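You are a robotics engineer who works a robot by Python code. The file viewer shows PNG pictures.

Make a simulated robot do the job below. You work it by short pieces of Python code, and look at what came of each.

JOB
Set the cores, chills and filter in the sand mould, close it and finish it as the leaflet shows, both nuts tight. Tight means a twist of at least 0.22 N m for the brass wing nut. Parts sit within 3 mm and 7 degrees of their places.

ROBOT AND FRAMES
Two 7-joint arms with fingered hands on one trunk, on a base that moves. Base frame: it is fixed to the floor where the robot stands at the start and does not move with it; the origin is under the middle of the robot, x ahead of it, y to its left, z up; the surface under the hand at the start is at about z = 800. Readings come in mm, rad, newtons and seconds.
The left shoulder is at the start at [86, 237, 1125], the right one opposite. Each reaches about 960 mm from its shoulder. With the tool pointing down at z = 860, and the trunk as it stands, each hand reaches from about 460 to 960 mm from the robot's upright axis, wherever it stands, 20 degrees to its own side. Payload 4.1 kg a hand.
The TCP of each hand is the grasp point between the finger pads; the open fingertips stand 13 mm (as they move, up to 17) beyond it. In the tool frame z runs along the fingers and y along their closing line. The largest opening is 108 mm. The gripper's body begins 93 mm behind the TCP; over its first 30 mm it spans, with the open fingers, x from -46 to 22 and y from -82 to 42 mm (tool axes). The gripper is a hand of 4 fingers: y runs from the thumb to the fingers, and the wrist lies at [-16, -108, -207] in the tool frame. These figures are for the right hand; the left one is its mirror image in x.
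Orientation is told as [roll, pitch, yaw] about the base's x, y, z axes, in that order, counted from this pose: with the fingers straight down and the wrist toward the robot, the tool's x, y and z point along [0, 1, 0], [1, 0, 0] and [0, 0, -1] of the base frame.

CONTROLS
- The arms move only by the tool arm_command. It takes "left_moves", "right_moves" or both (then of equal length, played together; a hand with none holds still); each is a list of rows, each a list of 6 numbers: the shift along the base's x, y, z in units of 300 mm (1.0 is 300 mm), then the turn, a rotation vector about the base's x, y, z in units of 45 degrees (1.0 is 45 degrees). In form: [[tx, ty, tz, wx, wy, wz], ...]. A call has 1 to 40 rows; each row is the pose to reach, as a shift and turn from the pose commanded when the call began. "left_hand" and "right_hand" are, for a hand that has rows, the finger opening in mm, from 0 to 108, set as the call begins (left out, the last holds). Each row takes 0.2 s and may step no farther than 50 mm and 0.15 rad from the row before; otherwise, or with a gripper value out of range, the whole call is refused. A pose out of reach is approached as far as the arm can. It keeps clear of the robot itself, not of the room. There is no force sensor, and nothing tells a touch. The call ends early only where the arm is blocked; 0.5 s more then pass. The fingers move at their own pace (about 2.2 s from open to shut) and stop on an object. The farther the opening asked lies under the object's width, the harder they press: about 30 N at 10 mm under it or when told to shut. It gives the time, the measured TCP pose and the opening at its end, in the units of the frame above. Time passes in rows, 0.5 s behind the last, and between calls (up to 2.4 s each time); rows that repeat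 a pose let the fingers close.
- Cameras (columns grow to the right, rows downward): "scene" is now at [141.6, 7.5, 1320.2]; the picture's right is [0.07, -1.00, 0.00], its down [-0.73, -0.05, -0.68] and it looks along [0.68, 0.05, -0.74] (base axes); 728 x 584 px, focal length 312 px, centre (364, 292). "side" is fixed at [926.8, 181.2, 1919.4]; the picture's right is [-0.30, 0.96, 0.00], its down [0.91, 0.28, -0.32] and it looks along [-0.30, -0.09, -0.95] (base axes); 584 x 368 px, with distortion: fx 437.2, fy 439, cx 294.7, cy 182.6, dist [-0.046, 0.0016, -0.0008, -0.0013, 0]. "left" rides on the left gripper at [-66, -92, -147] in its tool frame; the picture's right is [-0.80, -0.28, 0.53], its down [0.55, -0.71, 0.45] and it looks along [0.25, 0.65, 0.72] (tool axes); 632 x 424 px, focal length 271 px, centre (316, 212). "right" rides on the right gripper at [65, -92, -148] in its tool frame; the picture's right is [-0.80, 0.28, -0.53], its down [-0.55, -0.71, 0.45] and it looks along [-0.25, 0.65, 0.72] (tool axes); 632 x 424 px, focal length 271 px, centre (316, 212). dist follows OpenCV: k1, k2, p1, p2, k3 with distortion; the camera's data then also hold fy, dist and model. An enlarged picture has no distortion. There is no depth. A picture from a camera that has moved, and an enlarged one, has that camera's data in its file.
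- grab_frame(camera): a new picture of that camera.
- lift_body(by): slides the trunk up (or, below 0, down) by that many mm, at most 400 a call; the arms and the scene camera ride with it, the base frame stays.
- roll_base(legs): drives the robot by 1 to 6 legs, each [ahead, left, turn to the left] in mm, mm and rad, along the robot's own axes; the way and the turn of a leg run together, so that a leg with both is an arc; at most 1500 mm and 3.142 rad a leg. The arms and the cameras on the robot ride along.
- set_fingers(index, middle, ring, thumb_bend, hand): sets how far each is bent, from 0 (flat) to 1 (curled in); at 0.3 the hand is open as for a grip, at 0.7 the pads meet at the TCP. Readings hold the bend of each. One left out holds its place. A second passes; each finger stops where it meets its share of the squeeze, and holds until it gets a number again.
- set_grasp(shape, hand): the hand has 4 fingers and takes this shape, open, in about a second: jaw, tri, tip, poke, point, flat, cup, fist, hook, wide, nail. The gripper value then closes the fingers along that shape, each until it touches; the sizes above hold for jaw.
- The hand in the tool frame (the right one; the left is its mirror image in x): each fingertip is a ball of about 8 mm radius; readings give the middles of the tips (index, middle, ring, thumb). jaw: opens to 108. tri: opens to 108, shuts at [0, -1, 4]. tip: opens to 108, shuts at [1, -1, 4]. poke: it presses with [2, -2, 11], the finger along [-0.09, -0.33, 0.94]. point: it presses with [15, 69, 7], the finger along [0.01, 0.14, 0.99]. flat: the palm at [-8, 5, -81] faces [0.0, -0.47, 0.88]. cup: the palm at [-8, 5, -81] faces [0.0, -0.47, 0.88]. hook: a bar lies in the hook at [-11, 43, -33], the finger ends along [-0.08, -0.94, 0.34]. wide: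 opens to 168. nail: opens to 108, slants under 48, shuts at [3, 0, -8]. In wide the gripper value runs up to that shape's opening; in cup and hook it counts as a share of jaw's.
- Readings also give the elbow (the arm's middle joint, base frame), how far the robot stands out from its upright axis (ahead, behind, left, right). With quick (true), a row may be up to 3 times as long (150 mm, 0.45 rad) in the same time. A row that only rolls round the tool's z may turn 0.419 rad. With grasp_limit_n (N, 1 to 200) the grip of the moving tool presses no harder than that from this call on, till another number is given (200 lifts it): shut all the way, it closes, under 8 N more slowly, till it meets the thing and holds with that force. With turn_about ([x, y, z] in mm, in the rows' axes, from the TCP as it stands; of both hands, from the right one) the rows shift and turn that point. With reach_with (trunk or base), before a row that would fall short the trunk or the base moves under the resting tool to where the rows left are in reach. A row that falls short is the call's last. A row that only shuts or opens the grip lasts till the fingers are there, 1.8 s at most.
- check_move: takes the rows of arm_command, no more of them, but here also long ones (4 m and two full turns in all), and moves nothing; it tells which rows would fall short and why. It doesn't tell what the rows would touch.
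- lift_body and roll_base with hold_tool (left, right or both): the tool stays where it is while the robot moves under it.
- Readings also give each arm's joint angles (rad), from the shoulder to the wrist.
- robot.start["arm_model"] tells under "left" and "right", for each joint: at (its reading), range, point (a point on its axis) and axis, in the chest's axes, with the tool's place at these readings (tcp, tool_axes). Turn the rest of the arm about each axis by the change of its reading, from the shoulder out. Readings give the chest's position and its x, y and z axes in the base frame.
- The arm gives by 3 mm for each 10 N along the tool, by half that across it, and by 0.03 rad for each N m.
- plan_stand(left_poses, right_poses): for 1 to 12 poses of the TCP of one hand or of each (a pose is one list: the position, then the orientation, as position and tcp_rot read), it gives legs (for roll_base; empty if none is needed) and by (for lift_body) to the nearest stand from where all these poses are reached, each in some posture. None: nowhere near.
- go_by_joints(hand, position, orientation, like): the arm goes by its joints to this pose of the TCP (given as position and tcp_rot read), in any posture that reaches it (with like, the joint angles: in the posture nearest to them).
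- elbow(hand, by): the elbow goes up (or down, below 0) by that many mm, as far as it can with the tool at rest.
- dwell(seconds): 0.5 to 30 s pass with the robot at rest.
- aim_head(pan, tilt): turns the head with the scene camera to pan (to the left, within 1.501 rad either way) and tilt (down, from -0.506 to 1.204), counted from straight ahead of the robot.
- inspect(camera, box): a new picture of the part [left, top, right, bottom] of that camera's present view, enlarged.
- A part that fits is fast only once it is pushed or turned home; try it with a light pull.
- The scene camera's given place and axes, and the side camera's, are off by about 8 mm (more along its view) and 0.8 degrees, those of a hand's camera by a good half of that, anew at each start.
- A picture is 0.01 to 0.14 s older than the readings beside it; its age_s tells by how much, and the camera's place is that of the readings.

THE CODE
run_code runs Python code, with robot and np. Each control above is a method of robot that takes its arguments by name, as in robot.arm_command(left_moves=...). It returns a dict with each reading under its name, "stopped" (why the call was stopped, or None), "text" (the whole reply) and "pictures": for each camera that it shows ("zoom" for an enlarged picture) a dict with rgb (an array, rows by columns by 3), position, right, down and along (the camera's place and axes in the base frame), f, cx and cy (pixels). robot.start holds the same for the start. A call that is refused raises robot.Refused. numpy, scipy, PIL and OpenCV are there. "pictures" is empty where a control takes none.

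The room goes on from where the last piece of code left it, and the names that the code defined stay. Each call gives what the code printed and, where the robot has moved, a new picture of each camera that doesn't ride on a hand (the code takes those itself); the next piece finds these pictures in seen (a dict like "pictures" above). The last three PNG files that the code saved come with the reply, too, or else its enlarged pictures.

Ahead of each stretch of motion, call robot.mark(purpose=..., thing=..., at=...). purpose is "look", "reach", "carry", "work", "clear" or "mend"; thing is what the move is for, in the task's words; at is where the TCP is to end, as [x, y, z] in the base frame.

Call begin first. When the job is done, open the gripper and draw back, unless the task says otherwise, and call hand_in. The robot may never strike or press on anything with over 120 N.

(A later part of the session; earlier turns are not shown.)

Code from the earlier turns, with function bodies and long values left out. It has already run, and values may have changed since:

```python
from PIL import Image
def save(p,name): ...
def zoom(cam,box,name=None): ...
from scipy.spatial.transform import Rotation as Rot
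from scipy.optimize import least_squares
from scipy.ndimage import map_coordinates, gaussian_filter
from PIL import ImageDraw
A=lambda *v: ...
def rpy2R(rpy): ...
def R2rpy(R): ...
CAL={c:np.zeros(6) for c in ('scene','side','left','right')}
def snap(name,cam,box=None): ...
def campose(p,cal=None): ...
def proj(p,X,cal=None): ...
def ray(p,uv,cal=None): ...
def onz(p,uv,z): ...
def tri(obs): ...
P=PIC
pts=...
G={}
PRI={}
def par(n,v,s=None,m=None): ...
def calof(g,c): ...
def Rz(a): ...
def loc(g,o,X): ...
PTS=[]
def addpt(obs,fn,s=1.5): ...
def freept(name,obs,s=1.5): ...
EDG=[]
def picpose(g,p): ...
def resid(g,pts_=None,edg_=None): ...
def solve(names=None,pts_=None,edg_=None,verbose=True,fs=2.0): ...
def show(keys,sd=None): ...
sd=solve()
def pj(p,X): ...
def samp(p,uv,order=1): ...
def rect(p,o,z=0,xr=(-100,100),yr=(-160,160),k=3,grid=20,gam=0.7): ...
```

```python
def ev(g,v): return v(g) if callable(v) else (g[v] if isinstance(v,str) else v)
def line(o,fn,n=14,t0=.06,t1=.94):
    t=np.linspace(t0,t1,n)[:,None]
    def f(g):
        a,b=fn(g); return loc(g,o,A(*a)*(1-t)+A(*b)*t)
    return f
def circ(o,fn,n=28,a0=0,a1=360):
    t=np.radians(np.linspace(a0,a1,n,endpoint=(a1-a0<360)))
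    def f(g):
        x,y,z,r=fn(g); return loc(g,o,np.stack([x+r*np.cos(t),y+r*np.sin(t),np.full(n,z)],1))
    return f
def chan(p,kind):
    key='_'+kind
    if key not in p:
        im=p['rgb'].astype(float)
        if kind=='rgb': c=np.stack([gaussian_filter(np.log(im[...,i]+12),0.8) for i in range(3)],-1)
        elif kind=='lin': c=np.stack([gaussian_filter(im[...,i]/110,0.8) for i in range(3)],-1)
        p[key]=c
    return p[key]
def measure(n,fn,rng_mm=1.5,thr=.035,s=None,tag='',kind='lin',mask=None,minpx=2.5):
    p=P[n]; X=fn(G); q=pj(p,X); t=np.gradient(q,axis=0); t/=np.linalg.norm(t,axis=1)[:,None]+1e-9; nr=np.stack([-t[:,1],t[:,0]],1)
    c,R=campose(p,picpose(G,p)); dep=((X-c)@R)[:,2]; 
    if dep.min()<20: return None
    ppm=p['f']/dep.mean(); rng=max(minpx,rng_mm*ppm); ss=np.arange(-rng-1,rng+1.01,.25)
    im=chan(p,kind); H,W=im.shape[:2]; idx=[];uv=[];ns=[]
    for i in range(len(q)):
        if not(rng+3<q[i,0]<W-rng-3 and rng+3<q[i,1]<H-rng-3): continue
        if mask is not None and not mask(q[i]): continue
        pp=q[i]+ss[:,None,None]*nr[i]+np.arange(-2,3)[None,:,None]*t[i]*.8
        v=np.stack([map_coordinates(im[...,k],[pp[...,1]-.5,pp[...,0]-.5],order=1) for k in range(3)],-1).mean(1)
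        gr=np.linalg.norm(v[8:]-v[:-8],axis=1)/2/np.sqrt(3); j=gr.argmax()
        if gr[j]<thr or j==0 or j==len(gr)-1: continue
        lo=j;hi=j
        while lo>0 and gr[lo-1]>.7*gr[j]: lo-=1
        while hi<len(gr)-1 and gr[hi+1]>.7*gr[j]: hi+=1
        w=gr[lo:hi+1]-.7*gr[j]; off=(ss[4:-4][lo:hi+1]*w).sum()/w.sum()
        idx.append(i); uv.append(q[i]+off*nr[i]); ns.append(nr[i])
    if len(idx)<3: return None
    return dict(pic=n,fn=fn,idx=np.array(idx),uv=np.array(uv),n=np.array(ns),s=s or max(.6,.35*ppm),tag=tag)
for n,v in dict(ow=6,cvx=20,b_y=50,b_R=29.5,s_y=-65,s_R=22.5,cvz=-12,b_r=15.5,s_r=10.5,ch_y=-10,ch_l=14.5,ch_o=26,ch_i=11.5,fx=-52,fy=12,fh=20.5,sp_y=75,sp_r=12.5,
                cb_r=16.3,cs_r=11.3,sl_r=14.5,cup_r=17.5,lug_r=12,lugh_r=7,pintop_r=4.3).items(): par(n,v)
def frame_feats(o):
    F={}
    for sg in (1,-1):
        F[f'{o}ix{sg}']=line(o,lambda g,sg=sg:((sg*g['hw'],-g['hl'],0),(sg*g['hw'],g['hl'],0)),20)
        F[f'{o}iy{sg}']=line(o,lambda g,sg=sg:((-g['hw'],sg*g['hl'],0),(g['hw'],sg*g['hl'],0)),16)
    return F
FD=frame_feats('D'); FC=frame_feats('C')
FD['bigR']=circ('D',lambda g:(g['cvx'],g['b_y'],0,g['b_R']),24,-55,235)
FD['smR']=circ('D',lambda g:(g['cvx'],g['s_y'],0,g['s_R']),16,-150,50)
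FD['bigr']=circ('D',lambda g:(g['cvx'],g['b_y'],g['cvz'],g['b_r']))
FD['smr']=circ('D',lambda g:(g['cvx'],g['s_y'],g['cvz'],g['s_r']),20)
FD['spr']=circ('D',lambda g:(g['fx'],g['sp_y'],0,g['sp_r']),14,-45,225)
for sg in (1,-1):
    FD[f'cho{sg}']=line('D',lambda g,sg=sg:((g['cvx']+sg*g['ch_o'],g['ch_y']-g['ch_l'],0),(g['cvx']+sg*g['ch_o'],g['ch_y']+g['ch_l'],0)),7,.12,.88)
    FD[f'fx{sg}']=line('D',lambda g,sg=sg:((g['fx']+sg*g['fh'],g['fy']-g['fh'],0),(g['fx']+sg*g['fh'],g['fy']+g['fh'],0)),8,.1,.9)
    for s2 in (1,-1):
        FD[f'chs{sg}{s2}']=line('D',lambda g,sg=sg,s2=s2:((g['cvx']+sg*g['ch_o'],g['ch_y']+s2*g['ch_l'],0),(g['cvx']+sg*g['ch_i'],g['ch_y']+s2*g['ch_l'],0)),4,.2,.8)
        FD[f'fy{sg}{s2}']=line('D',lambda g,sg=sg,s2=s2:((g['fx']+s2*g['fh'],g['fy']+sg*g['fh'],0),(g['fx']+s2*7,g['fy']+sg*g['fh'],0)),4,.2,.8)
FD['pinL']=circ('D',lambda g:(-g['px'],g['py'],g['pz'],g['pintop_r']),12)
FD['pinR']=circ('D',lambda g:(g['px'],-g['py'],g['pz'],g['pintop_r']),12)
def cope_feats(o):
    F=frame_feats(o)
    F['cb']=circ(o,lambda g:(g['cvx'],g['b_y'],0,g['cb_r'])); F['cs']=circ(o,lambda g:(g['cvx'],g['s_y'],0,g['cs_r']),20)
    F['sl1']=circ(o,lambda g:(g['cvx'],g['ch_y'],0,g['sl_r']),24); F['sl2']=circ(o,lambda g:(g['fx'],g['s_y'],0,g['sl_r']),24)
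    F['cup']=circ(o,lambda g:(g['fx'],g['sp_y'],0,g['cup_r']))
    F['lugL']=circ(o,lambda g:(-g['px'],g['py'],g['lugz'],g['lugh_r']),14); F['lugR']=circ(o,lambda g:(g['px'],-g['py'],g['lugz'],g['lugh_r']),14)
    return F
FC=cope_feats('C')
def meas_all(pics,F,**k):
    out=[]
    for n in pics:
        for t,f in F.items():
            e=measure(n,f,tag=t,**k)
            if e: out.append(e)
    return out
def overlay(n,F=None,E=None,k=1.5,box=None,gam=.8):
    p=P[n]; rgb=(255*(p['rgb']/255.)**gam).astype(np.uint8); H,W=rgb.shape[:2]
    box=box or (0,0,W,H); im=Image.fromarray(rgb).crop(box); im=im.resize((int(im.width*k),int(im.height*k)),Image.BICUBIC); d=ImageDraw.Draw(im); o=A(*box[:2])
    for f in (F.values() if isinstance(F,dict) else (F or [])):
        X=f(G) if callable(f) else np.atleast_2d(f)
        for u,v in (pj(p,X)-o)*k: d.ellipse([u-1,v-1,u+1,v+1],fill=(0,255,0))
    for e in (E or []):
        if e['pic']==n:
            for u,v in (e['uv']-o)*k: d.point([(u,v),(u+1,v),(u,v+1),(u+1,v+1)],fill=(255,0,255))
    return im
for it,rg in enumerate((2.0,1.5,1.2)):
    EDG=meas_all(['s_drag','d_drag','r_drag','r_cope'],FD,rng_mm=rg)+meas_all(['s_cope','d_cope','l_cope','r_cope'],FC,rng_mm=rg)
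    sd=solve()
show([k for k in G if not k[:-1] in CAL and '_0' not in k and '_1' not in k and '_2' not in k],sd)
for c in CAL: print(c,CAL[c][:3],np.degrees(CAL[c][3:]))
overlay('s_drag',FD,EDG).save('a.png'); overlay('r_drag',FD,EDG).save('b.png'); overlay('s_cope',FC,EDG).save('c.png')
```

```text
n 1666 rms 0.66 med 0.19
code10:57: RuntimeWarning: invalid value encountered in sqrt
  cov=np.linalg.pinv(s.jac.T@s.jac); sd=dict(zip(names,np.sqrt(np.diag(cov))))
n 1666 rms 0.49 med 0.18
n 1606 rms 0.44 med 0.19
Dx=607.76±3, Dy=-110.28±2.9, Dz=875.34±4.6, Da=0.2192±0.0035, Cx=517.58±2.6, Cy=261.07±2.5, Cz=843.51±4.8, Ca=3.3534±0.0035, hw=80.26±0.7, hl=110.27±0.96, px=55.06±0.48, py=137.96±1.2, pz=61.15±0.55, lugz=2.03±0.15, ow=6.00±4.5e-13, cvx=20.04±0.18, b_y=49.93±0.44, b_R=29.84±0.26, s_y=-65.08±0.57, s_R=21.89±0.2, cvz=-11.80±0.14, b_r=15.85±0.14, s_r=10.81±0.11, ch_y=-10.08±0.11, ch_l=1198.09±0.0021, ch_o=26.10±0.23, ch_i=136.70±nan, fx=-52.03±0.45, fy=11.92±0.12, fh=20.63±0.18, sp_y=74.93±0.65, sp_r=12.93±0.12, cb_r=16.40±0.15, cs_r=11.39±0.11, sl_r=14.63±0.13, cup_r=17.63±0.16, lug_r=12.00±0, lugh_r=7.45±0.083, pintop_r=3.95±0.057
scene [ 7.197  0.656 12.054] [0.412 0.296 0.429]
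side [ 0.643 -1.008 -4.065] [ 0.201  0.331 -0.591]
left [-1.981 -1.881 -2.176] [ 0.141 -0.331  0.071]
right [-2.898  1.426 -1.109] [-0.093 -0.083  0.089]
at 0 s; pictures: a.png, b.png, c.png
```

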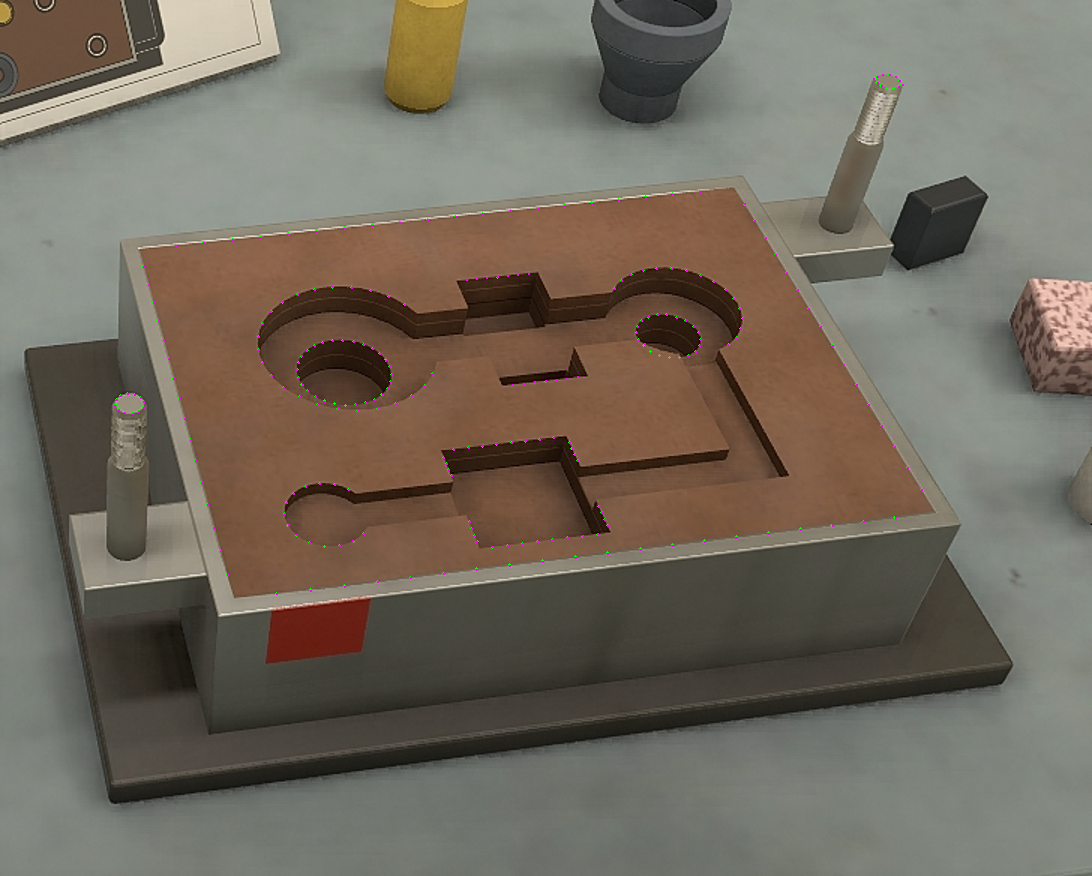

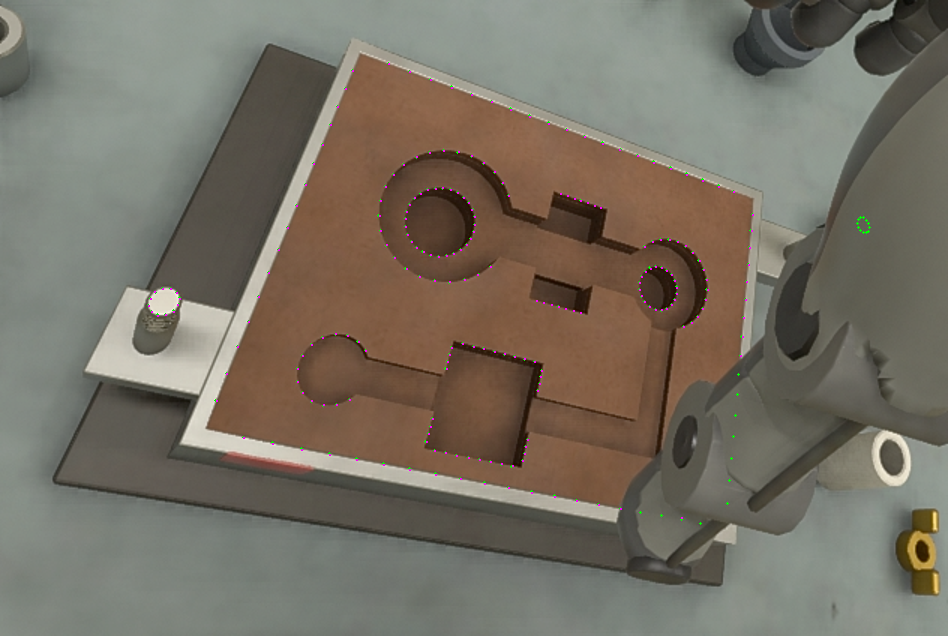

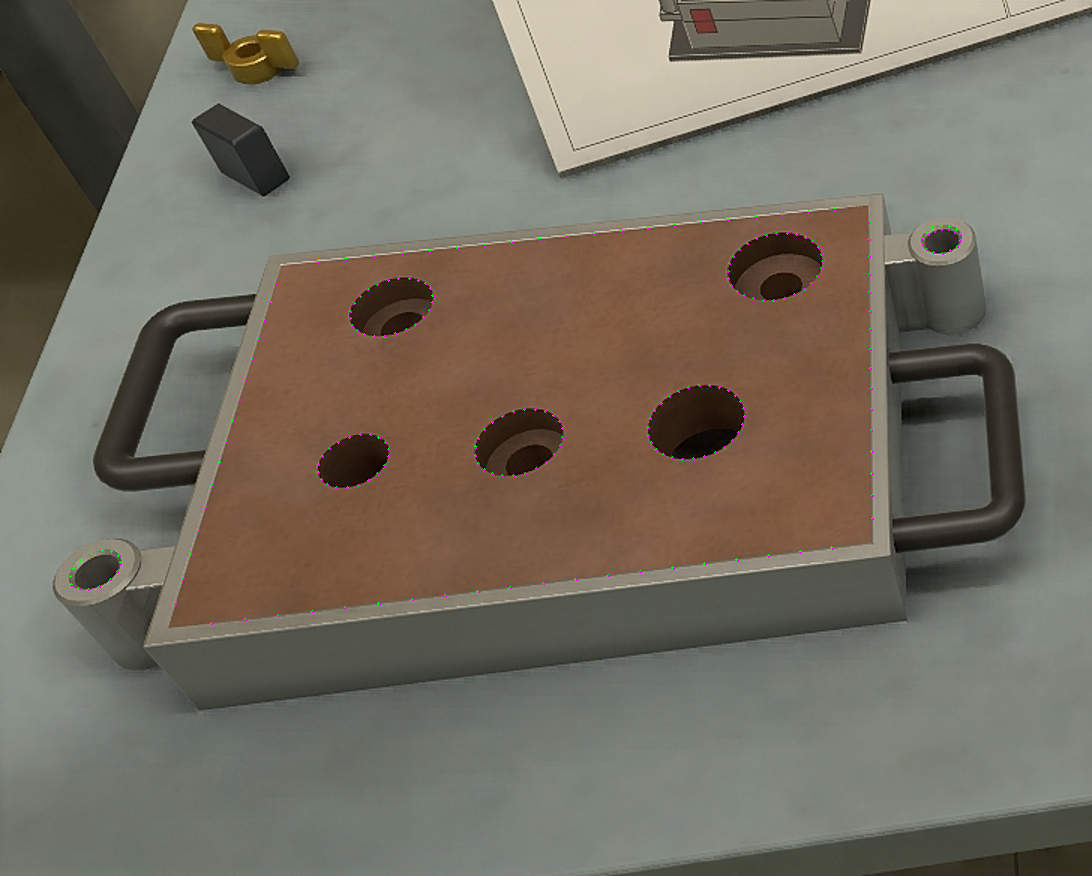

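```python
for n,v in dict(hw=80,hl=110,px=55,py=138,cvx=20,b_y=50,s_y=-65,ch_y=-10,fx=-52,fy=12,sp_y=75).items(): par(n,v,.08)
par('ch_l',14.6,.5); par('ch_i',11.5,.05)
EDG=meas_all(['s_drag','d_drag','r_drag','r_cope'],FD,rng_mm=1.2)+meas_all(['s_cope','d_cope','l_cope','r_cope'],FC,rng_mm=1.2)
par('T',803)
addpt([('s_cope',(604,414))],lambda g:loc(g,'C',[86,116,g['T']-g['Cz']]))
addpt([('s_cope',(133,473))],lambda g:loc(g,'C',[86,-116,g['T']-g['Cz']]))
sd=solve(); show('Dx Dy Dz Da Cx Cy Cz Ca T ch_l ch_o b_r s_r fh cvz pz lugz lugh_r'.split(),sd)
def T3(obs): 
    X,e=tri([(P[n],uv) for n,uv in obs]); return X,np.round(e,1)
print('orange top',T3([('s_R',(464,447)),('d_R',(339,32))]))
print('sleeveR top',T3([('s_R',(331,259)),('d_R',(304,152)),('r_drag',(594,304))]))
print('nutR hub top',T3([('s_R',(460,367)),('d_R',(259,125)),('r_drag',(616,368))]))
print('filter top corners',[T3([('s_R',a),('d_R',b)]) for a,b in (((223,168),(236,261)),((304,171),(0,0)))][:0])
for uv in ((223,168),(304,171),(326,224),(241,223)): print('filt@T+22',onz(P['s_R'],uv,G['T']+22))
for uv in ((258,216),(299,234),(277,274),(236,258)): print('filt d@T+22',onz(P['d_R'],uv,G['T']+22))
save(P['d_far'],'a.png'); save(P['l_L'],'b.png'); save(P['r_R'],'c.png')
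```

```text
n 1661 rms 0.41 med 0.19
Dx=607.73±2.6, Dy=-110.22±2.2, Dz=875.77±2.7, Da=0.2193±0.0035, Cx=517.64±2.6, Cy=260.80±2.1, Cz=843.84±2.7, Ca=3.3536±0.0035, T=804.30±2.8, ch_l=14.59±0.057, ch_o=26.06±0.063, b_r=15.84±0.039, s_r=10.80±0.059, fh=20.60±0.038, cvz=-11.80±0.091, pz=61.07±0.13, lugz=2.16±0.14, lugh_r=7.49±0.051
orange top (array([ 520.162, -350.679,  863.118]), array([0.1, 0.1]))
sleeveR top (array([ 627.405, -336.258,  858.176]), array([0.3, 0.2, 0.4]))
nutR hub top (array([ 604.406, -403.032,  817.199]), array([0.6, 0.2, 0.8]))
filter top corners []
filt@T+22 [ 723.421 -327.407  826.299]
filt@T+22 [ 723.667 -367.133  826.299]
filt@T+22 [ 685.133 -365.662  826.299]
filt@T+22 [ 683.267 -325.038  826.299]
filt d@T+22 [ 682.395 -364.355  826.299]
filt d@T+22 [ 686.515 -325.675  826.299]
filt d@T+22 [ 723.698 -328.43   826.299]
filt d@T+22 [ 721.342 -366.011  826.299]
at 0 s; pictures: a.png, b.png, c.png
```

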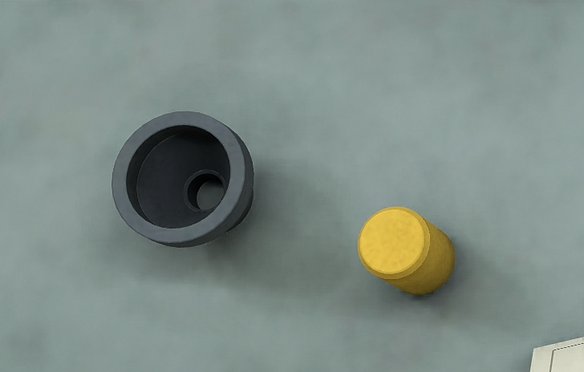

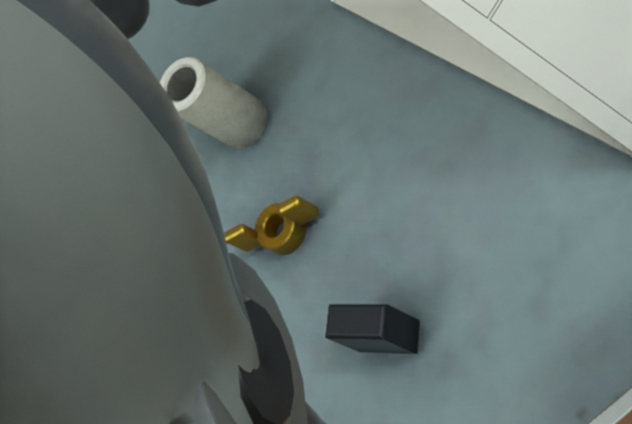

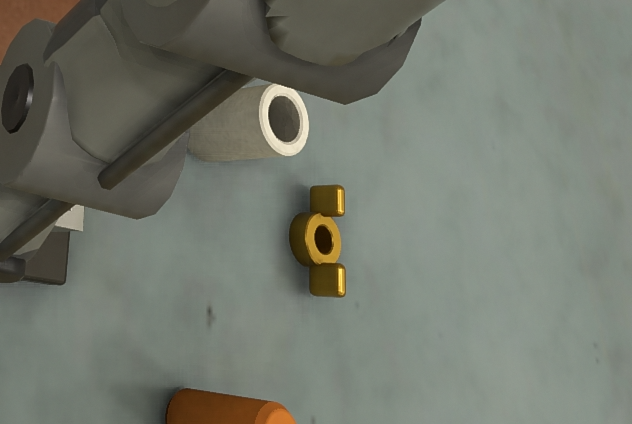

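```python
from scipy.spatial import ConvexHull
def resid(g,pts_=None,edg_=None):
    out=[]
    for n,uv,fn,s in (PTS if pts_ is None else pts_):
        p=P[n]; out.append((proj(p,fn(g),picpose(g,p))-uv)/s)
    for e in (EDG if edg_ is None else edg_):
        p=P[e['pic']]
        if e.get('sup'):
            q=proj(p,e['fn'](g),picpose(g,p)); out.append(((e['n']@q.T).max(1)-(e['uv']*e['n']).sum(1))/e['s'])
        else:
            q=proj(p,e['fn'](g)[e['idx']],picpose(g,p)); out.append(((q-e['uv'])*e['n']).sum(1)/e['s'])
    return np.concatenate(out) if out else np.zeros(0)
def hullpts(p,X,n=48):
    q=pj(p,X); h=q[ConvexHull(q).vertices]; h2=np.vstack([h,h[:1]]); L=np.r_[0,np.cumsum(np.linalg.norm(np.diff(h2,axis=0),axis=1))]
    s=(np.arange(n)+.5)/n*L[-1]; j=np.searchsorted(L,s)-1; t=(h2[j+1]-h2[j])/(L[j+1]-L[j])[:,None]
    return h2[j]+t*(s-L[j])[:,None],t,np.stack([t[:,1],-t[:,0]],1)
def measure_sil(n,fn,rng_mm=2,thr=.03,N=48,mask=None,tag='',s=None):
    p=P[n]; X=fn(G); q,t,nr=hullpts(p,X,N); c,R=campose(p,picpose(G,p)); ppm=p['f']/((X-c)@R)[:,2].mean()
    rng=max(2.5,rng_mm*ppm); ss=np.arange(-rng-1,rng+1.01,.25); im=chan(p,'lin'); H,W=im.shape[:2]; uv=[];ns=[]
    for i in range(len(q)):
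        if not(rng+3<q[i,0]<W-rng-3 and rng+3<q[i,1]<H-rng-3): continue
        if mask is not None and not mask(q[i]): continue
        pp=q[i]+ss[:,None,None]*nr[i]+np.arange(-2,3)[None,:,None]*t[i]*.8
        v=np.stack([map_coordinates(im[...,k],[pp[...,1]-.5,pp[...,0]-.5],order=1) for k in range(3)],-1).mean(1)
        gr=np.linalg.norm(v[8:]-v[:-8],axis=1)/2/np.sqrt(3); j=gr.argmax()
        if gr[j]<thr or j==0 or j==len(gr)-1: continue
        lo=j;hi=j
        while lo>0 and gr[lo-1]>.7*gr[j]: lo-=1
        while hi<len(gr)-1 and gr[hi+1]>.7*gr[j]: hi+=1
        w=gr[lo:hi+1]-.7*gr[j]; off=(ss[4:-4][lo:hi+1]*w).sum()/w.sum()
        uv.append(q[i]+off*nr[i]); ns.append(nr[i])
    if len(uv)<3: return None
    return dict(pic=n,fn=fn,uv=np.array(uv),n=np.array(ns),s=s or max(.6,.35*ppm),sup=True,tag=tag)
TH=np.linspace(0,2*np.pi,48,endpoint=False)
def revolve(prof): return np.vstack([np.stack([r*np.cos(TH),r*np.sin(TH),np.full(len(TH),z)],1) for r,z in prof])
def boxpts(a,b,h,c=1.):
    o=[]
    for sx in(1,-1):
        for sy in (1,-1):
            for z,sz in((0,1),(h,-1)):
                o+=[(sx*a,sy*(b-c),z+sz*c),(sx*(a-c),sy*b,z+sz*c),(sx*(a-c),sy*(b-c),z)]
    return np.array(o,float)
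SH={
'or':lambda g:revolve([(g['or_r']-g['c_ch']*.5,0),(g['or_r'],g['c_ch']),(g['or_r'],g['or_h']-g['c_ch']),(g['or_r']-g['c_ch']*.5,g['or_h'])]),
'ye':lambda g:revolve([(g['ye_r']-g['c_ch']*.5,0),(g['ye_r'],g['c_ch']),(g['ye_r'],g['ye_h']-g['c_ch']),(g['ye_r']-g['c_ch']*.5,g['ye_h'])]),
'sv':lambda g:revolve([(g['sv_r']-1,0),(g['sv_r'],1.5),(g['sv_r'],g['sv_h']-1.5),(g['sv_r']-1,g['sv_h'])]),
'cupT':lambda g:revolve([(g['cu_r'],g['cu_h0']),(g['cu_R'],g['cu_h1']),(g['cu_R'],g['cu_h'])]),
'cupB':lambda g:revolve([(g['cu_r'],0),(g['cu_r'],g['cu_h0'])]),
'ch':lambda g:boxpts(g['ch_a'],g['ch_b'],g['ch_h']),
'fi':lambda g:boxpts(g['fi_a'],g['fi_a'],g['fi_h']),
}
for n,v in dict(or_r=10,or_h=59,ye_r=15,ye_h=59,sv_r=13.5,sv_h=54,cu_r=16.5,cu_R=27,cu_h0=15,cu_h1=42,cu_h=54,ch_a=6.5,ch_b=14,ch_h=30,fi_a=20,fi_h=22).items(): par(n,v,5)
par('c_ch',3.5,1)
OBJ={}
def obj(name,shape,x,y,a=0,sa=None):
    par(name+'x',x); par(name+'y',y); par(name+'a',a,sa); 
    OBJ[name]=lambda g:SH[shape](g)@Rz(g[name+'a']).T+A(g[name+'x'],g[name+'y'],g['T'])
print('yel',T3([('s_far',(142,168)),('d_far',(393,240))]),'cup',T3([('s_far',(392,189)),('d_far',(178,177))]))
print('slL',T3([('s_L',(294,122)),('d_L',(291,297)),('l_L',(182,83))]),'nutL',T3([('s_L',(269,317)),('d_L',(288,203)),('l_L',(275,225))]))
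print('chL',T3([('s_L',(245,404)),('d_L',(270,95)),('l_L',(356,321))]),'chR',T3([('s_R',(159,103)),('d_R',(282,324))]))
for uv in ((329,305),(385,305),(383,338),(326,337)): print(onz(P['l_L'],uv,G['T']+30))
for uv in ((264,319),(298,315),(299,329),(265,333)): print(onz(P['d_R'],uv,G['T']+30))
```

```text
yel (array([ 857.866, -102.07 ,  865.181]), array([0.1, 0.1])) cup (array([ 860.471, -200.208,  858.106]), array([0.3, 0.3]))
slL (array([796.374, 485.692, 859.405]), array([0.5, 0.5, 0.7])) nutL (array([728.863, 482.279, 816.969]), array([0.5, 0.3, 0.4]))
chL (array([660.579, 451.184, 833.918]), array([1. , 2.1, 1.2])) chR (array([ 762.556, -302.81 ,  835.014]), array([0.2, 0.2]))
[671.901 461.28  834.299]
[659.357 437.643 834.299]
[647.653 443.356 834.299]
[660.277 467.132 834.299]
[ 762.992 -318.791  834.299]
[ 751.641 -294.317  834.299]
[ 762.066 -288.754  834.299]
[ 773.369 -313.154  834.299]
at 0 s; pictures: none, as the robot has not moved
```

```python
obj('OR','or',520.2,-350.7,0,1e-3); obj('YE','ye',857.9,-102,0,1e-3); obj('SR','sv',627.4,-336.3,0,1e-3); obj('SL','sv',796.4,485.7,0,1e-3)
obj('CU','cupT',860.5,-200.2,0,1e-3); OBJ['CUb']=lambda g:SH['cupB'](g)+A(g['CUx'],g['CUy'],g['T'])
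obj('HL','ch',659.8,452.3,np.arctan2(-12.5,23.7)); obj('HR','ch',762.5,-303.5,np.arctan2(11.3,24.5)); obj('FI','fi',703.7,-346.2,0.02)
VIS={'OR':['s_R','d_R','r_R'],'YE':['s_far','d_far','l_drag','r_leaf'],'SR':['s_R','d_R','r_R'],'SL':['s_L','d_L','l_L'],'CU':['s_far','d_far'],'CUb':['s_far'],'HL':['s_L','d_L','l_L'],'HR':['s_R','d_R'],'FI':['s_R','d_R']}
MASK={('CU','s_far'):lambda q:150<q[1]<280 and not(300<q[0]<400 and q[1]<170),('CUb','s_far'):lambda q:q[1]>292,('SR','r_R'):lambda q:q[0]>215 and q[1]>95,('SL','l_L'):lambda q:q[0]>185}
pn=[k for k in G if k[:2] in('OR','YE','SR','SL','CU','HL','HR','FI') or k[:3] in('or_','ye_','sv_','cu_','fi_')]+['ch_a','ch_b','ch_h','c_ch']
for rg in (3,2,1.3):
    EP=[e for o,ps in VIS.items() for n in ps for e in [measure_sil(n,OBJ[o],rg,mask=MASK.get((o,n)),tag=o)] if e]
    sd=solve(pn,[],EP)
show(pn,sd)
def ovsil(n,objs,E=None,k=1.3,box=None):
    im=overlay(n,None,E,k,box); d=ImageDraw.Draw(im); o=A(*(box or (0,0))[:2])
    for f in objs:
        q=pj(P[n],f(G) if callable(f) else f); h=(q[ConvexHull(q).vertices]-o)*k; d.line([tuple(v) for v in np.vstack([h,h[:1]])],fill=(0,255,0))
    return im
ovsil('s_R',[OBJ[o] for o in('OR','SR','HR','FI')],EP).save('a.png'); ovsil('s_far',[OBJ[o] for o in('YE','CU','CUb')],EP).save('b.png'); ovsil('s_L',[OBJ[o] for o in('SL','HL')],EP).save('c.png')
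```

```text
n 924 rms 2.09 med 0.43
n 927 rms 1.1 med 0.37
n 912 rms 0.85 med 0.36
or_r=10.12±0.041, or_h=59.29±0.2, ye_r=14.98±0.038, ye_h=60.21±0.15, sv_r=13.88±0.034, sv_h=55.12±0.11, cu_r=16.67±0.086, cu_R=28.09±0.061, cu_h0=15.02±5, cu_h1=40.68±0.45, cu_h=53.72±0.16, fi_a=19.77±0.1, fi_h=23.52±0.24, ORx=520.70±0.055, ORy=-351.91±0.068, ORa=0.0000±0.001, YEx=858.55±0.057, YEy=-102.59±0.045, YEa=0.0000±0.001, SRx=627.04±0.074, SRy=-336.49±0.074, SRa=0.0000±0.001, SLx=796.31±0.073, SLy=486.34±0.064, SLa=0.0000±0.001, CUx=860.29±0.066, CUy=-200.49±0.062, CUa=0.0000±0.001, HLx=659.20±0.056, HLy=451.61±0.062, HLa=-0.4850±0.0036, HRx=763.25±0.08, HRy=-303.36±0.075, HRa=0.4277±0.0062, FIx=702.80±0.12, FIy=-345.94±0.12, FIa=0.0193±0.0081, ch_a=6.99±0.038, ch_b=14.15±0.061, ch_h=31.53±0.12, c_ch=3.75±0.17
at 0 s; pictures: a.png, b.png, c.png
```

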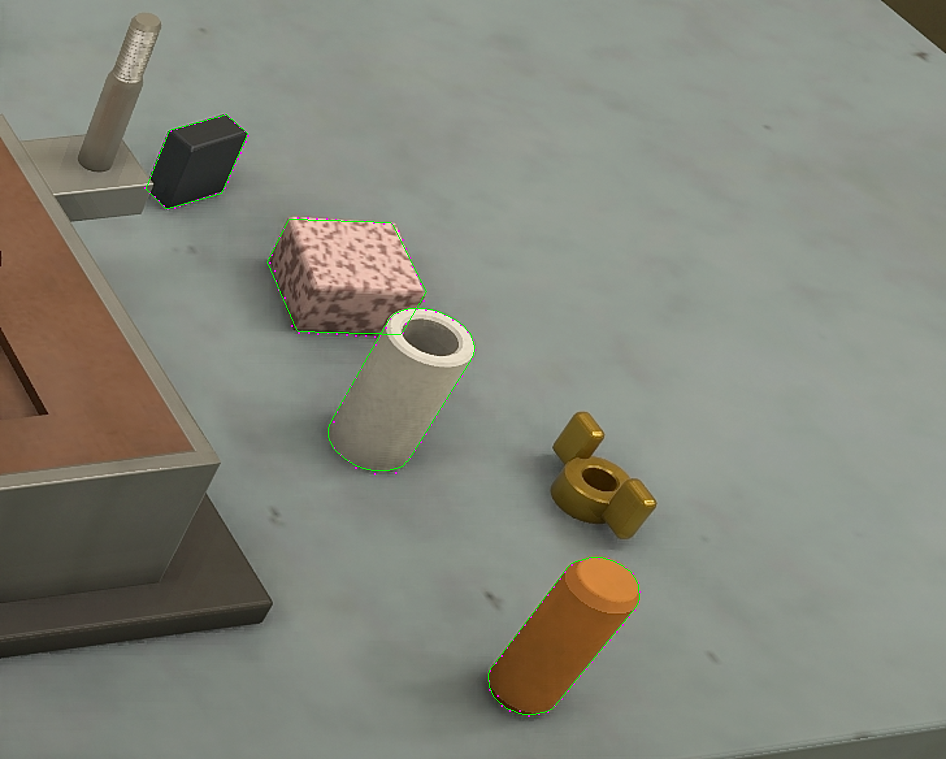

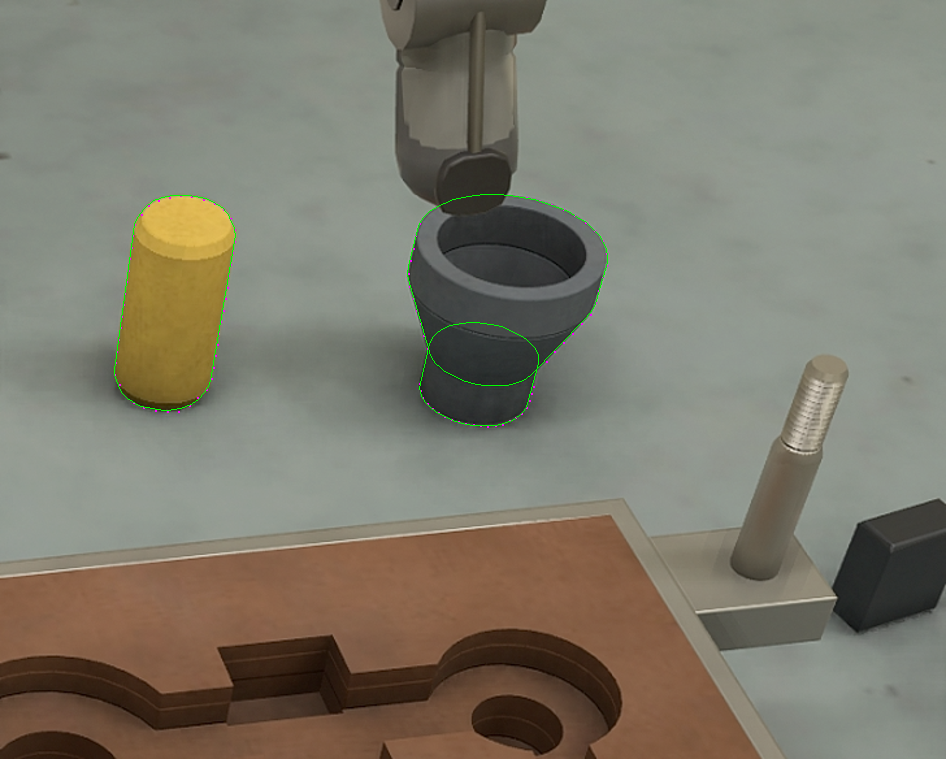

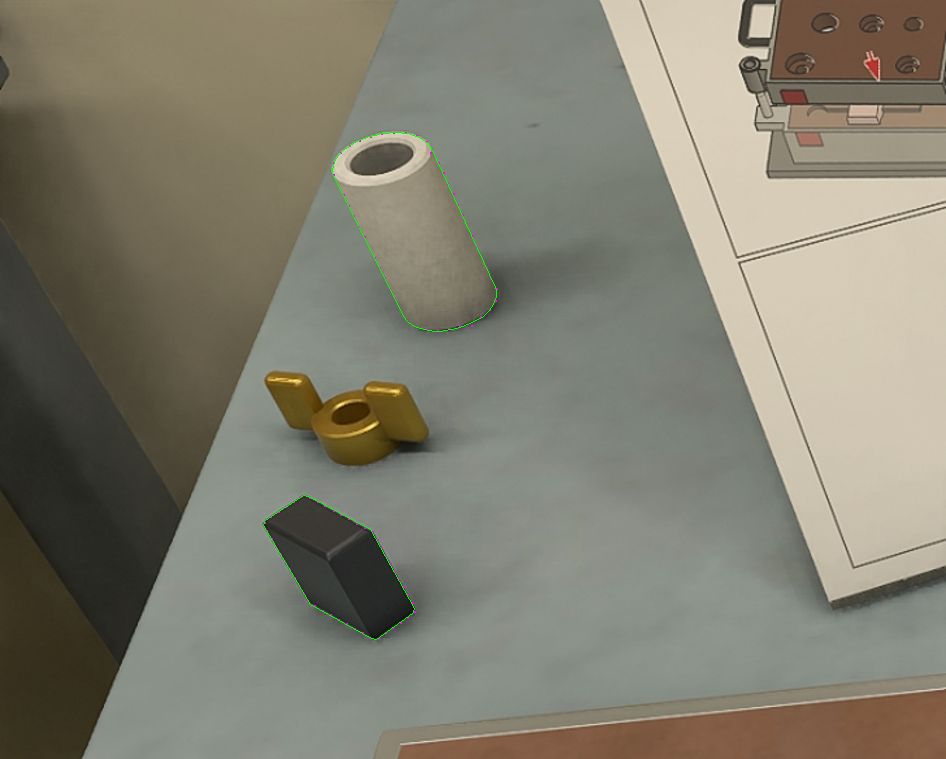

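```python
AM=robot.start['arm_model']; ST=dict(robot.start)
def fk(h,q,full=False):
    m=AM[h]; R=np.eye(3); t=np.zeros(3); pts_=[]; ax=[]
    for i in range(7):
        a=np.array(m['axis'][i],float); a/=np.linalg.norm(a); p=np.array(m['point'][i],float)
        pts_.append(R@p+t); ax.append(R@a)
        Ri=Rot.from_rotvec(a*(q[i]-m['at'][i])).as_matrix()
        t=R@(p-Ri@p)+t; R=R@Ri
    X=R@np.array(m['tcp'])+t; RR=R@np.array(m['tool_axes']).T
    return (X,RR,np.array(pts_),np.array(ax)) if full else (X,RR)
def chest(st=None):
    st=st or ST; return np.array(st['chest position'],float),np.array(st['chest axes'],float).T
def ik(h,X,R,q0,ch=None,it=60,margin=.05,center=0.0):
    c,C=ch or chest(); Xc=C.T@(np.array(X)-c); Rc=C.T@R; q=np.array(q0,float); rg=np.array(AM[h]['range'])
    for k in range(it):
        x,r,pp,ax=fk(h,q,True); e=np.r_[(Xc-x)/300,Rot.from_matrix(Rc@r.T).as_rotvec()]
        J=np.vstack([np.cross(ax,x-pp).T/300,ax.T])
        u=(q-rg.mean(1))/((rg[:,1]-rg[:,0])/2)
        W=np.diag(1/(1+ (abs(u)**8)*20)); Jp=W@J.T@np.linalg.inv(J@W@J.T+1e-4*np.eye(6))
        dq=Jp@e+(np.eye(7)-Jp@J)@(-center*np.sign(u)*abs(u)**5)
        dq*=min(1,.3/(abs(dq).max()+1e-9)); q=np.clip(q+dq,rg[:,0]+margin,rg[:,1]-margin)
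        if np.linalg.norm(e)<3e-4 and (center==0 or abs(dq).max()<2e-3): break
    x,r=fk(h,q); return q,np.linalg.norm(Xc-x)+300*np.linalg.norm(Rot.from_matrix(Rc@r.T).as_rotvec())
def Ryaw(deg): return rpy2R([0,0,np.radians(deg)])
def yawrange(h,X,q0=None,ch=None,y0=0):
    q0=ST[h+'_joint angles'] if q0 is None else q0
    qs,e=ik(h,X,Ryaw(y0),q0,ch,center=.2); out=[]
    if e>2: return None
    for sg in(-1,1):
        q=qs; y=y0
        while abs(y-y0)<300:
            q2,e=ik(h,X,Ryaw(y+sg*10),q,ch,center=.2)
            if e>2 or abs(q2-q).max()>.9: break
            q=q2; y+=sg*10
        out.append(y)
    return out,qs
for h,nm,X in [('right','OR',(521,-352,850)),('right','YE',(858,-102,850)),('right','HR',(763,-303,830)),('right','drag',(620,-120,890)),('right','pinR',(691,-233,930)),('right','pinL',(524,12,930)),('left','pinL',(524,12,930)),('left','drag',(620,-120,890)),('left','HL',(659,451,830)),('left','SL',(796,486,850)),('left','hL',(450,400,830)),('right','hR',(540,110,830))]:
    print(h,nm,yawrange(h,X))
print(robot.check_move(right_moves=[[-.12,-.9,-.8,0,0,.4]]))
```

```text
right OR ([-300, 20], array([ 1.019,  1.6  , -1.195,  2.122, -2.128,  0.885, -2.103]))
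right YE ([-40, 10], array([ 1.526,  0.505, -1.603,  0.683, -1.66 ,  0.812, -2.522]))
right HR ([-110, 10], array([ 1.462,  1.046, -1.71 ,  1.25 , -1.727,  0.65 , -2.445]))
right drag ([-300, 40], array([ 1.649,  0.961, -1.617,  1.857, -2.07 ,  1.102, -1.705]))
right pinR ([-150, 20], array([ 1.611,  1.151, -1.597,  1.626, -1.862,  0.936, -2.161]))
right pinL ([-290, 60], array([ 1.91 ,  0.661, -1.662,  1.973, -1.952,  1.268, -1.316]))
left pinL ([-260, 110], array([ 1.7  ,  0.769, -1.652,  2.373,  0.928, -1.464,  2.072]))
left drag ([-160, 110], array([ 1.646,  0.397, -1.605,  1.805,  0.944, -1.383,  1.89 ]))
left HL ([-180, 150], array([ 0.477,  1.147, -0.474,  1.834,  0.867, -1.133,  0.64 ]))
left SL ([-40, 100], array([ 0.836,  0.854, -0.422,  1.181,  0.881, -1.167,  0.217]))
left hL ([-240, 0], array([ 0.075,  1.747, -0.674,  2.463,  0.443, -0.804,  1.411]))
right hR ([-280, 60], array([ 1.832,  0.31 , -1.757,  1.67 , -2.038,  1.202, -1.22 ]))
{'stopped': None, 'text': 'every row is in reach\nright fingertips at the last pose, as now bent (base frame): [[575.0, -321.0, 862.0], [582.0, -338.0, 862.0], [587.0, -356.0, 866.0], [464.0, -374.0, 864.0]]', 'every row is in reach': '', 'right fingertips at the last pose, as now bent (base frame)': [[575.0, -321.0, 862.0], [582.0, -338.0, 862.0], [587.0, -356.0, 866.0], [464.0, -374.0, 864.0]], 'pictures': {}}
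at 0 s; pictures: scene, side
```

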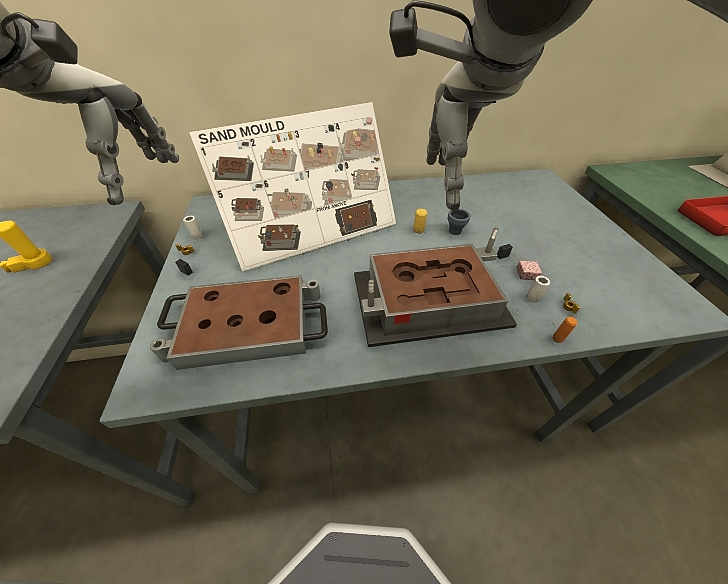

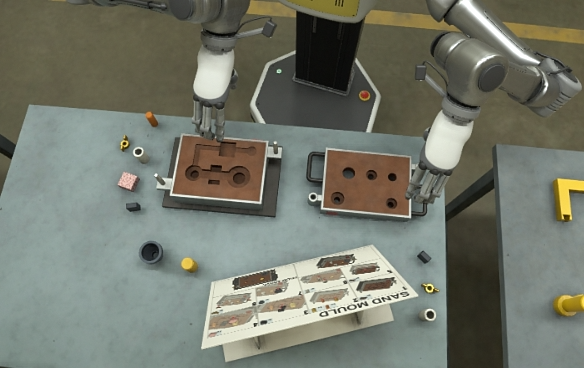

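```python
CMD={h:[np.array(ST[h+'_position'],float),rpy2R(ST[h+'_tcp_rot'])] for h in('left','right')}
for h in CMD: CMD[h][1]=Ryaw(0)
LOG=[]
def upd(r,quiet=False):
    global ST
    ST.update({k:v for k,v in r.items() if k not in('pictures',)}); LOG.append({k:v for k,v in r.items() if k!='pictures'})
    if r.get('stopped'): print('STOPPED',r['stopped'],'|',r['text'][:500])
    return r
def pose(h): return np.array(ST[h+'_position'],float),rpy2R(ST[h+'_tcp_rot'])
def rep(*hs):
    for h in hs:
        X,R=pose(h); print(f"t={ST['clock']} {h} pos",X,'rpy°',np.degrees(ST[h+'_tcp_rot']).round(2),'err',X-CMD[h][0],np.degrees(Rot.from_matrix(R@CMD[h][1].T).as_rotvec()).round(2),'w',ST[h+'_gripper_width'],'\n   q',ST[h+'_joint angles'],'tips',ST[h+'_fingertips'],'chest',ST['chest position'])
def dense(start,wps,blend=40):
    # wps: list of (pos,R or None); polyline with rounded corners; returns dense positions, rotations
    Xs=[np.array(start[0],float)]; Rs=[start[1]]
    for X,R in wps: Xs.append(np.array(X,float)); Rs.append(Rs[-1] if R is None else R)
    W=[np.zeros(3)]
    for i in range(1,len(Rs)): W.append(W[-1]+Rot.from_matrix(Rs[i]@Rs[i-1].T).as_rotvec())
    K=np.c_[np.array(Xs),np.arange(len(Xs))]; out=[K[0]]
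    for i in range(1,len(K)-1):
        l0=np.linalg.norm(K[i,:3]-K[i-1,:3]); l1=np.linalg.norm(K[i+1,:3]-K[i,:3]); b=blend[i-1] if hasattr(blend,'__len__') else blend
        a=K[i]+(K[i-1]-K[i])*min(.5 if i>1 else .8,b/(l0+1e-6)); c=K[i]+(K[i+1]-K[i])*min(.5 if i<len(K)-2 else .8,b/(l1+1e-6))
        out+=list(np.linspace(out[-1],a,30)[1:]); out+=[(1-t)**2*a+2*t*(1-t)*K[i]+t*t*c for t in np.linspace(0,1,20)[1:]]
    out+=list(np.linspace(out[-1],K[-1],30)[1:]); out=np.array(out); RR=[]
    for u in out[:,3]:
        i=min(int(u+1e-9),len(Rs)-2); RR.append(Rot.from_rotvec(Rot.from_matrix(Rs[i+1]@Rs[i].T).as_rotvec()*(u-i)).as_matrix()@Rs[i])
    return out[:,:3],Rot.from_matrix(np.array(RR))
from scipy.spatial.transform import Slerp
def ease(n,a=2.5,b=3):
    k=np.arange(n)+.5; v=np.minimum(1,np.minimum((k+.3)/a,(n-k+.1)/b)); return np.cumsum(v)/v.sum()
def plan(h,wps,v=44,w=.135,blend=40,n=None,start=None):
    X,R=dense(start or CMD[h],wps,blend); ds=np.maximum(np.linalg.norm(np.diff(X,axis=0),axis=1)/v,(R[1:]*R[:-1].inv()).magnitude()/w)+1e-7
    s=np.r_[0,np.cumsum(ds)]
    m=1
    while np.diff(np.r_[0,ease(m)]).max()*s[-1]>1.0: m+=1
    m=max(m,n or 0); u=np.clip(ease(m)*s[-1],0,s[-1]); Rr=Slerp(s,R)(u).as_matrix()
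    return [(A(*[np.interp(t,s,X[:,k]) for k in range(3)]),Rr[i]) for i,t in enumerate(u)]
def rows(h,pl): return [list(map(float,np.r_[(X-CMD[h][0])/300,Rot.from_matrix(R@CMD[h][1].T).as_rotvec()/(np.pi/4)])) for X,R in pl]
def run(pls,hand={},check=False,**kw):
    n=max(len(p) for p in pls.values()); pls={h:list(p)+[p[-1]]*(n-len(p)) for h,p in pls.items()}
    a={h+'_moves':rows(h,p) for h,p in pls.items()}
    if check: return robot.check_move(**a)['text']
    for h,v in hand.items(): a[h+'_hand']=float(v)
    r=upd(robot.arm_command(**a,**kw))
    for h,p in pls.items(): CMD[h]=[p[-1][0].copy(),p[-1][1].copy()]
    if r.get('stopped') or 'short' in r['text']: print('NOTE',r['text'][:700])
    return r
def move(h,wps,hand=None,v=44,w=.135,blend=40,check=False,hold=0,**kw):
    pl=plan(h,wps,v,w,blend); pl+=[pl[-1]]*hold
    return run({h:pl},{} if hand is None else {h:hand},check,**kw)
def grip(h,wd,**kw): return run({h:[tuple(CMD[h])]},{h:wd},**kw)
def mark(p,t,at): robot.mark(purpose=p,thing=t,at=[round(float(v),1) for v in at])
tgt=A(G['ORx'],G['ORy'],898)
wps=[(tgt+A(0,25,60),Ryaw(0)),(tgt,Ryaw(0))]
print(move('right',wps,check=True))
mark('reach','orange core',tgt-A(0,0,44))
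upd(robot.set_grasp(shape='tri',hand='right')); print(ST['text'])
r=move('right',wps,hand=50); print(r['text']); rep('right')
print(r['pictures'].keys())
p=snap('r1','right'); save(p,'a.png')
```

```text
every row is in reach
right fingertips at the last pose, as now bent (base frame): [[581.0, -344.0, 894.0], [582.0, -363.0, 894.0], [582.0, -381.0, 898.0], [459.0, -360.0, 896.0]]
clock: 0.9
left_position: [554.5, 337.7, 1097.9]
left_tcp_rot: [-0.001, 0.001, -0.001]
left_gripper_width: 107.5
left_shape: jaw
left_bend: [0.3, 0.3, 0.3, 0.3]
left_fingertips: [[-9.2, 61.3, 4.4], [9.5, 62.4, 3.4], [28.7, 61.5, 0.0], [6.8, -60.8, 2.2]]
left_joint angles: [0.852, 1.257, -0.197, 2.29, 1.286, -1.803, 0.984]
left_elbow: [277.2, 568.3, 1099.1]
right_position: [556.7, -77.3, 1106.2]
right_tcp_rot: [-0.003, 0.002, -0.001]
right_gripper_width: 105.4
right_shape: tri
right_bend: [0.3, 0.3, 0.94, 0.31]
right_fingertips: [[10.4, 61.3, 3.9], [-9.8, 62.1, 4.4], [-27.7, -6.5, -58.0], [-6.7, -61.0, 1.8]]
right_joint angles: [1.646, 0.934, -0.949, 1.897, -1.845, 1.716, -1.887]
right_elbow: [414.6, -415.2, 1240.4]
trunk travel left (down, up): [-625.0, 315.0]
robot x, y, heading: [1.5, 1.0, -0.003]
stands out: [639.0, 289.0, 652.0, 488.0]
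chest position: [4.9, 1.0, 1118.7]
chest axes: [[1.0, 0.0, -0.0039], [0.0, 1.0, -0.0009], [0.0039, 0.0009, 1.0]]
head pan, tilt: [0.073, 0.824]
clock: 4.2
left_position: [555.4, 336.8, 1097.9]
left_tcp_rot: [0.001, 0.001, -0.001]
left_gripper_width: 107.5
left_shape: jaw
left_bend: [0.3, 0.3, 0.3, 0.3]
left_fingertips: [[-9.2, 61.3, 4.4], [9.5, 62.4, 3.4], [28.7, 61.5, 0.0], [6.8, -60.8, 2.2]]
left_joint angles: [0.852, 1.255, -0.199, 2.288, 1.285, -1.803, 0.983]
left_elbow: [278.7, 568.0, 1096.0]
right_position: [521.2, -352.0, 896.8]
right_tcp_rot: [-0.003, 0.002, -0.001]
right_gripper_width: 49.7
right_shape: tri
right_bend: [0.51, 0.52, 0.95, 0.51]
right_fingertips: [[9.5, 33.0, 5.6], [-10.7, 32.1, 4.2], [-26.8, -8.8, -60.0], [-3.2, -32.3, 2.8]]
right_joint angles: [0.923, 1.642, -0.963, 2.133, -1.991, 0.972, -2.213]
right_elbow: [188.6, -603.5, 1185.2]
right joints allow a turn about the tool's z of: [5.585, -0.349]
trunk travel left (down, up): [-625.0, 315.0]
robot x, y, heading: [1.5, 1.0, -0.003]
stands out: [637.0, 289.0, 650.0, 682.0]
chest position: [2.9, -0.7, 1117.2]
chest axes: [[1.0, 0.0, -0.0032], [0.0, 1.0, 0.0002], [0.0032, -0.0002, 1.0]]
head pan, tilt: [0.073, 0.824]
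t=4.2 right pos [ 521.2 -352.   896.8] rpy° [-0.17  0.11 -0.06] err [ 0.5   -0.088 -1.2  ] [-0.17  0.11 -0.06] w 49.7 
   q [0.923, 1.642, -0.963, 2.133, -1.991, 0.972, -2.213] tips [[9.5, 33.0, 5.6], [-10.7, 32.1, 4.2], [-26.8, -8.8, -60.0], [-3.2, -32.3, 2.8]] chest [2.9, -0.7, 1117.2]
dict_keys([])
at 4 s; pictures: scene, side, a.png
```

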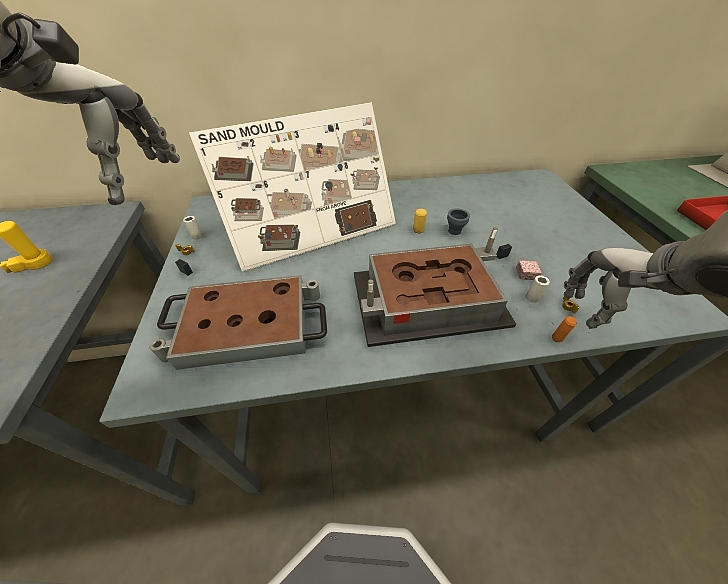

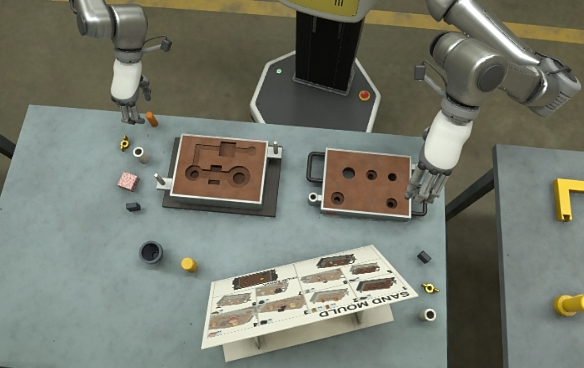

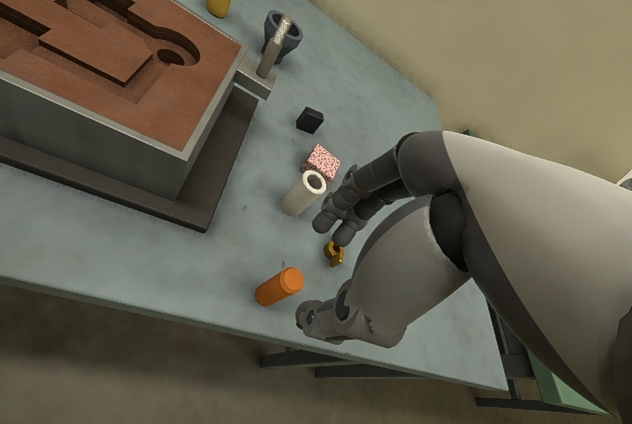

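```python
def newgrp(name,pics,st=.4,sr=.0012):
    for i in range(6): par(f'{name}:{i}',0,st if i<3 else sr)
    for n in pics: P[n]['grp']=name
def boxof(cam,X,pad=12,minw=110):
    p=FULL[cam]; q=pj(p,X); H,W=p['rgb'].shape[:2]; lo=q.min(0)-pad; hi=q.max(0)+pad; c=(lo+hi)/2; s=np.maximum(hi-lo,[minw,minw*H/W]); 
    s=np.minimum(s,[W,H]); lo=np.clip(c-s/2,0,[W,H]-s); return [lo[0],lo[1],lo[0]+s[0],lo[1]+s[1]]
newgrp('g0r',[n for n in P if n.startswith('r_')]); newgrp('g0l',[n for n in P if n.startswith('l_')]); newgrp('g0s',[n for n in P if n.startswith('s_')])
snap('r1a','right',[0,0,300,200]); snap('r1b','right',[220,90,400,320]); snap('r1c','right',[190,0,340,100]); newgrp('g1r',['r1','r1a','r1b','r1c'])
snap('d1','side',[145,125,295,221]); snap('s1h','scene',[540,230,680,345])
ovsil('r1b',[OBJ[o] for o in('OR','SR','HR','FI')]).save('a.png'); overlay('r1a',FD).save('b.png'); save(P['s1h'],'c.png')
```

```text
at 4 s; pictures: a.png, b.png, c.png
```

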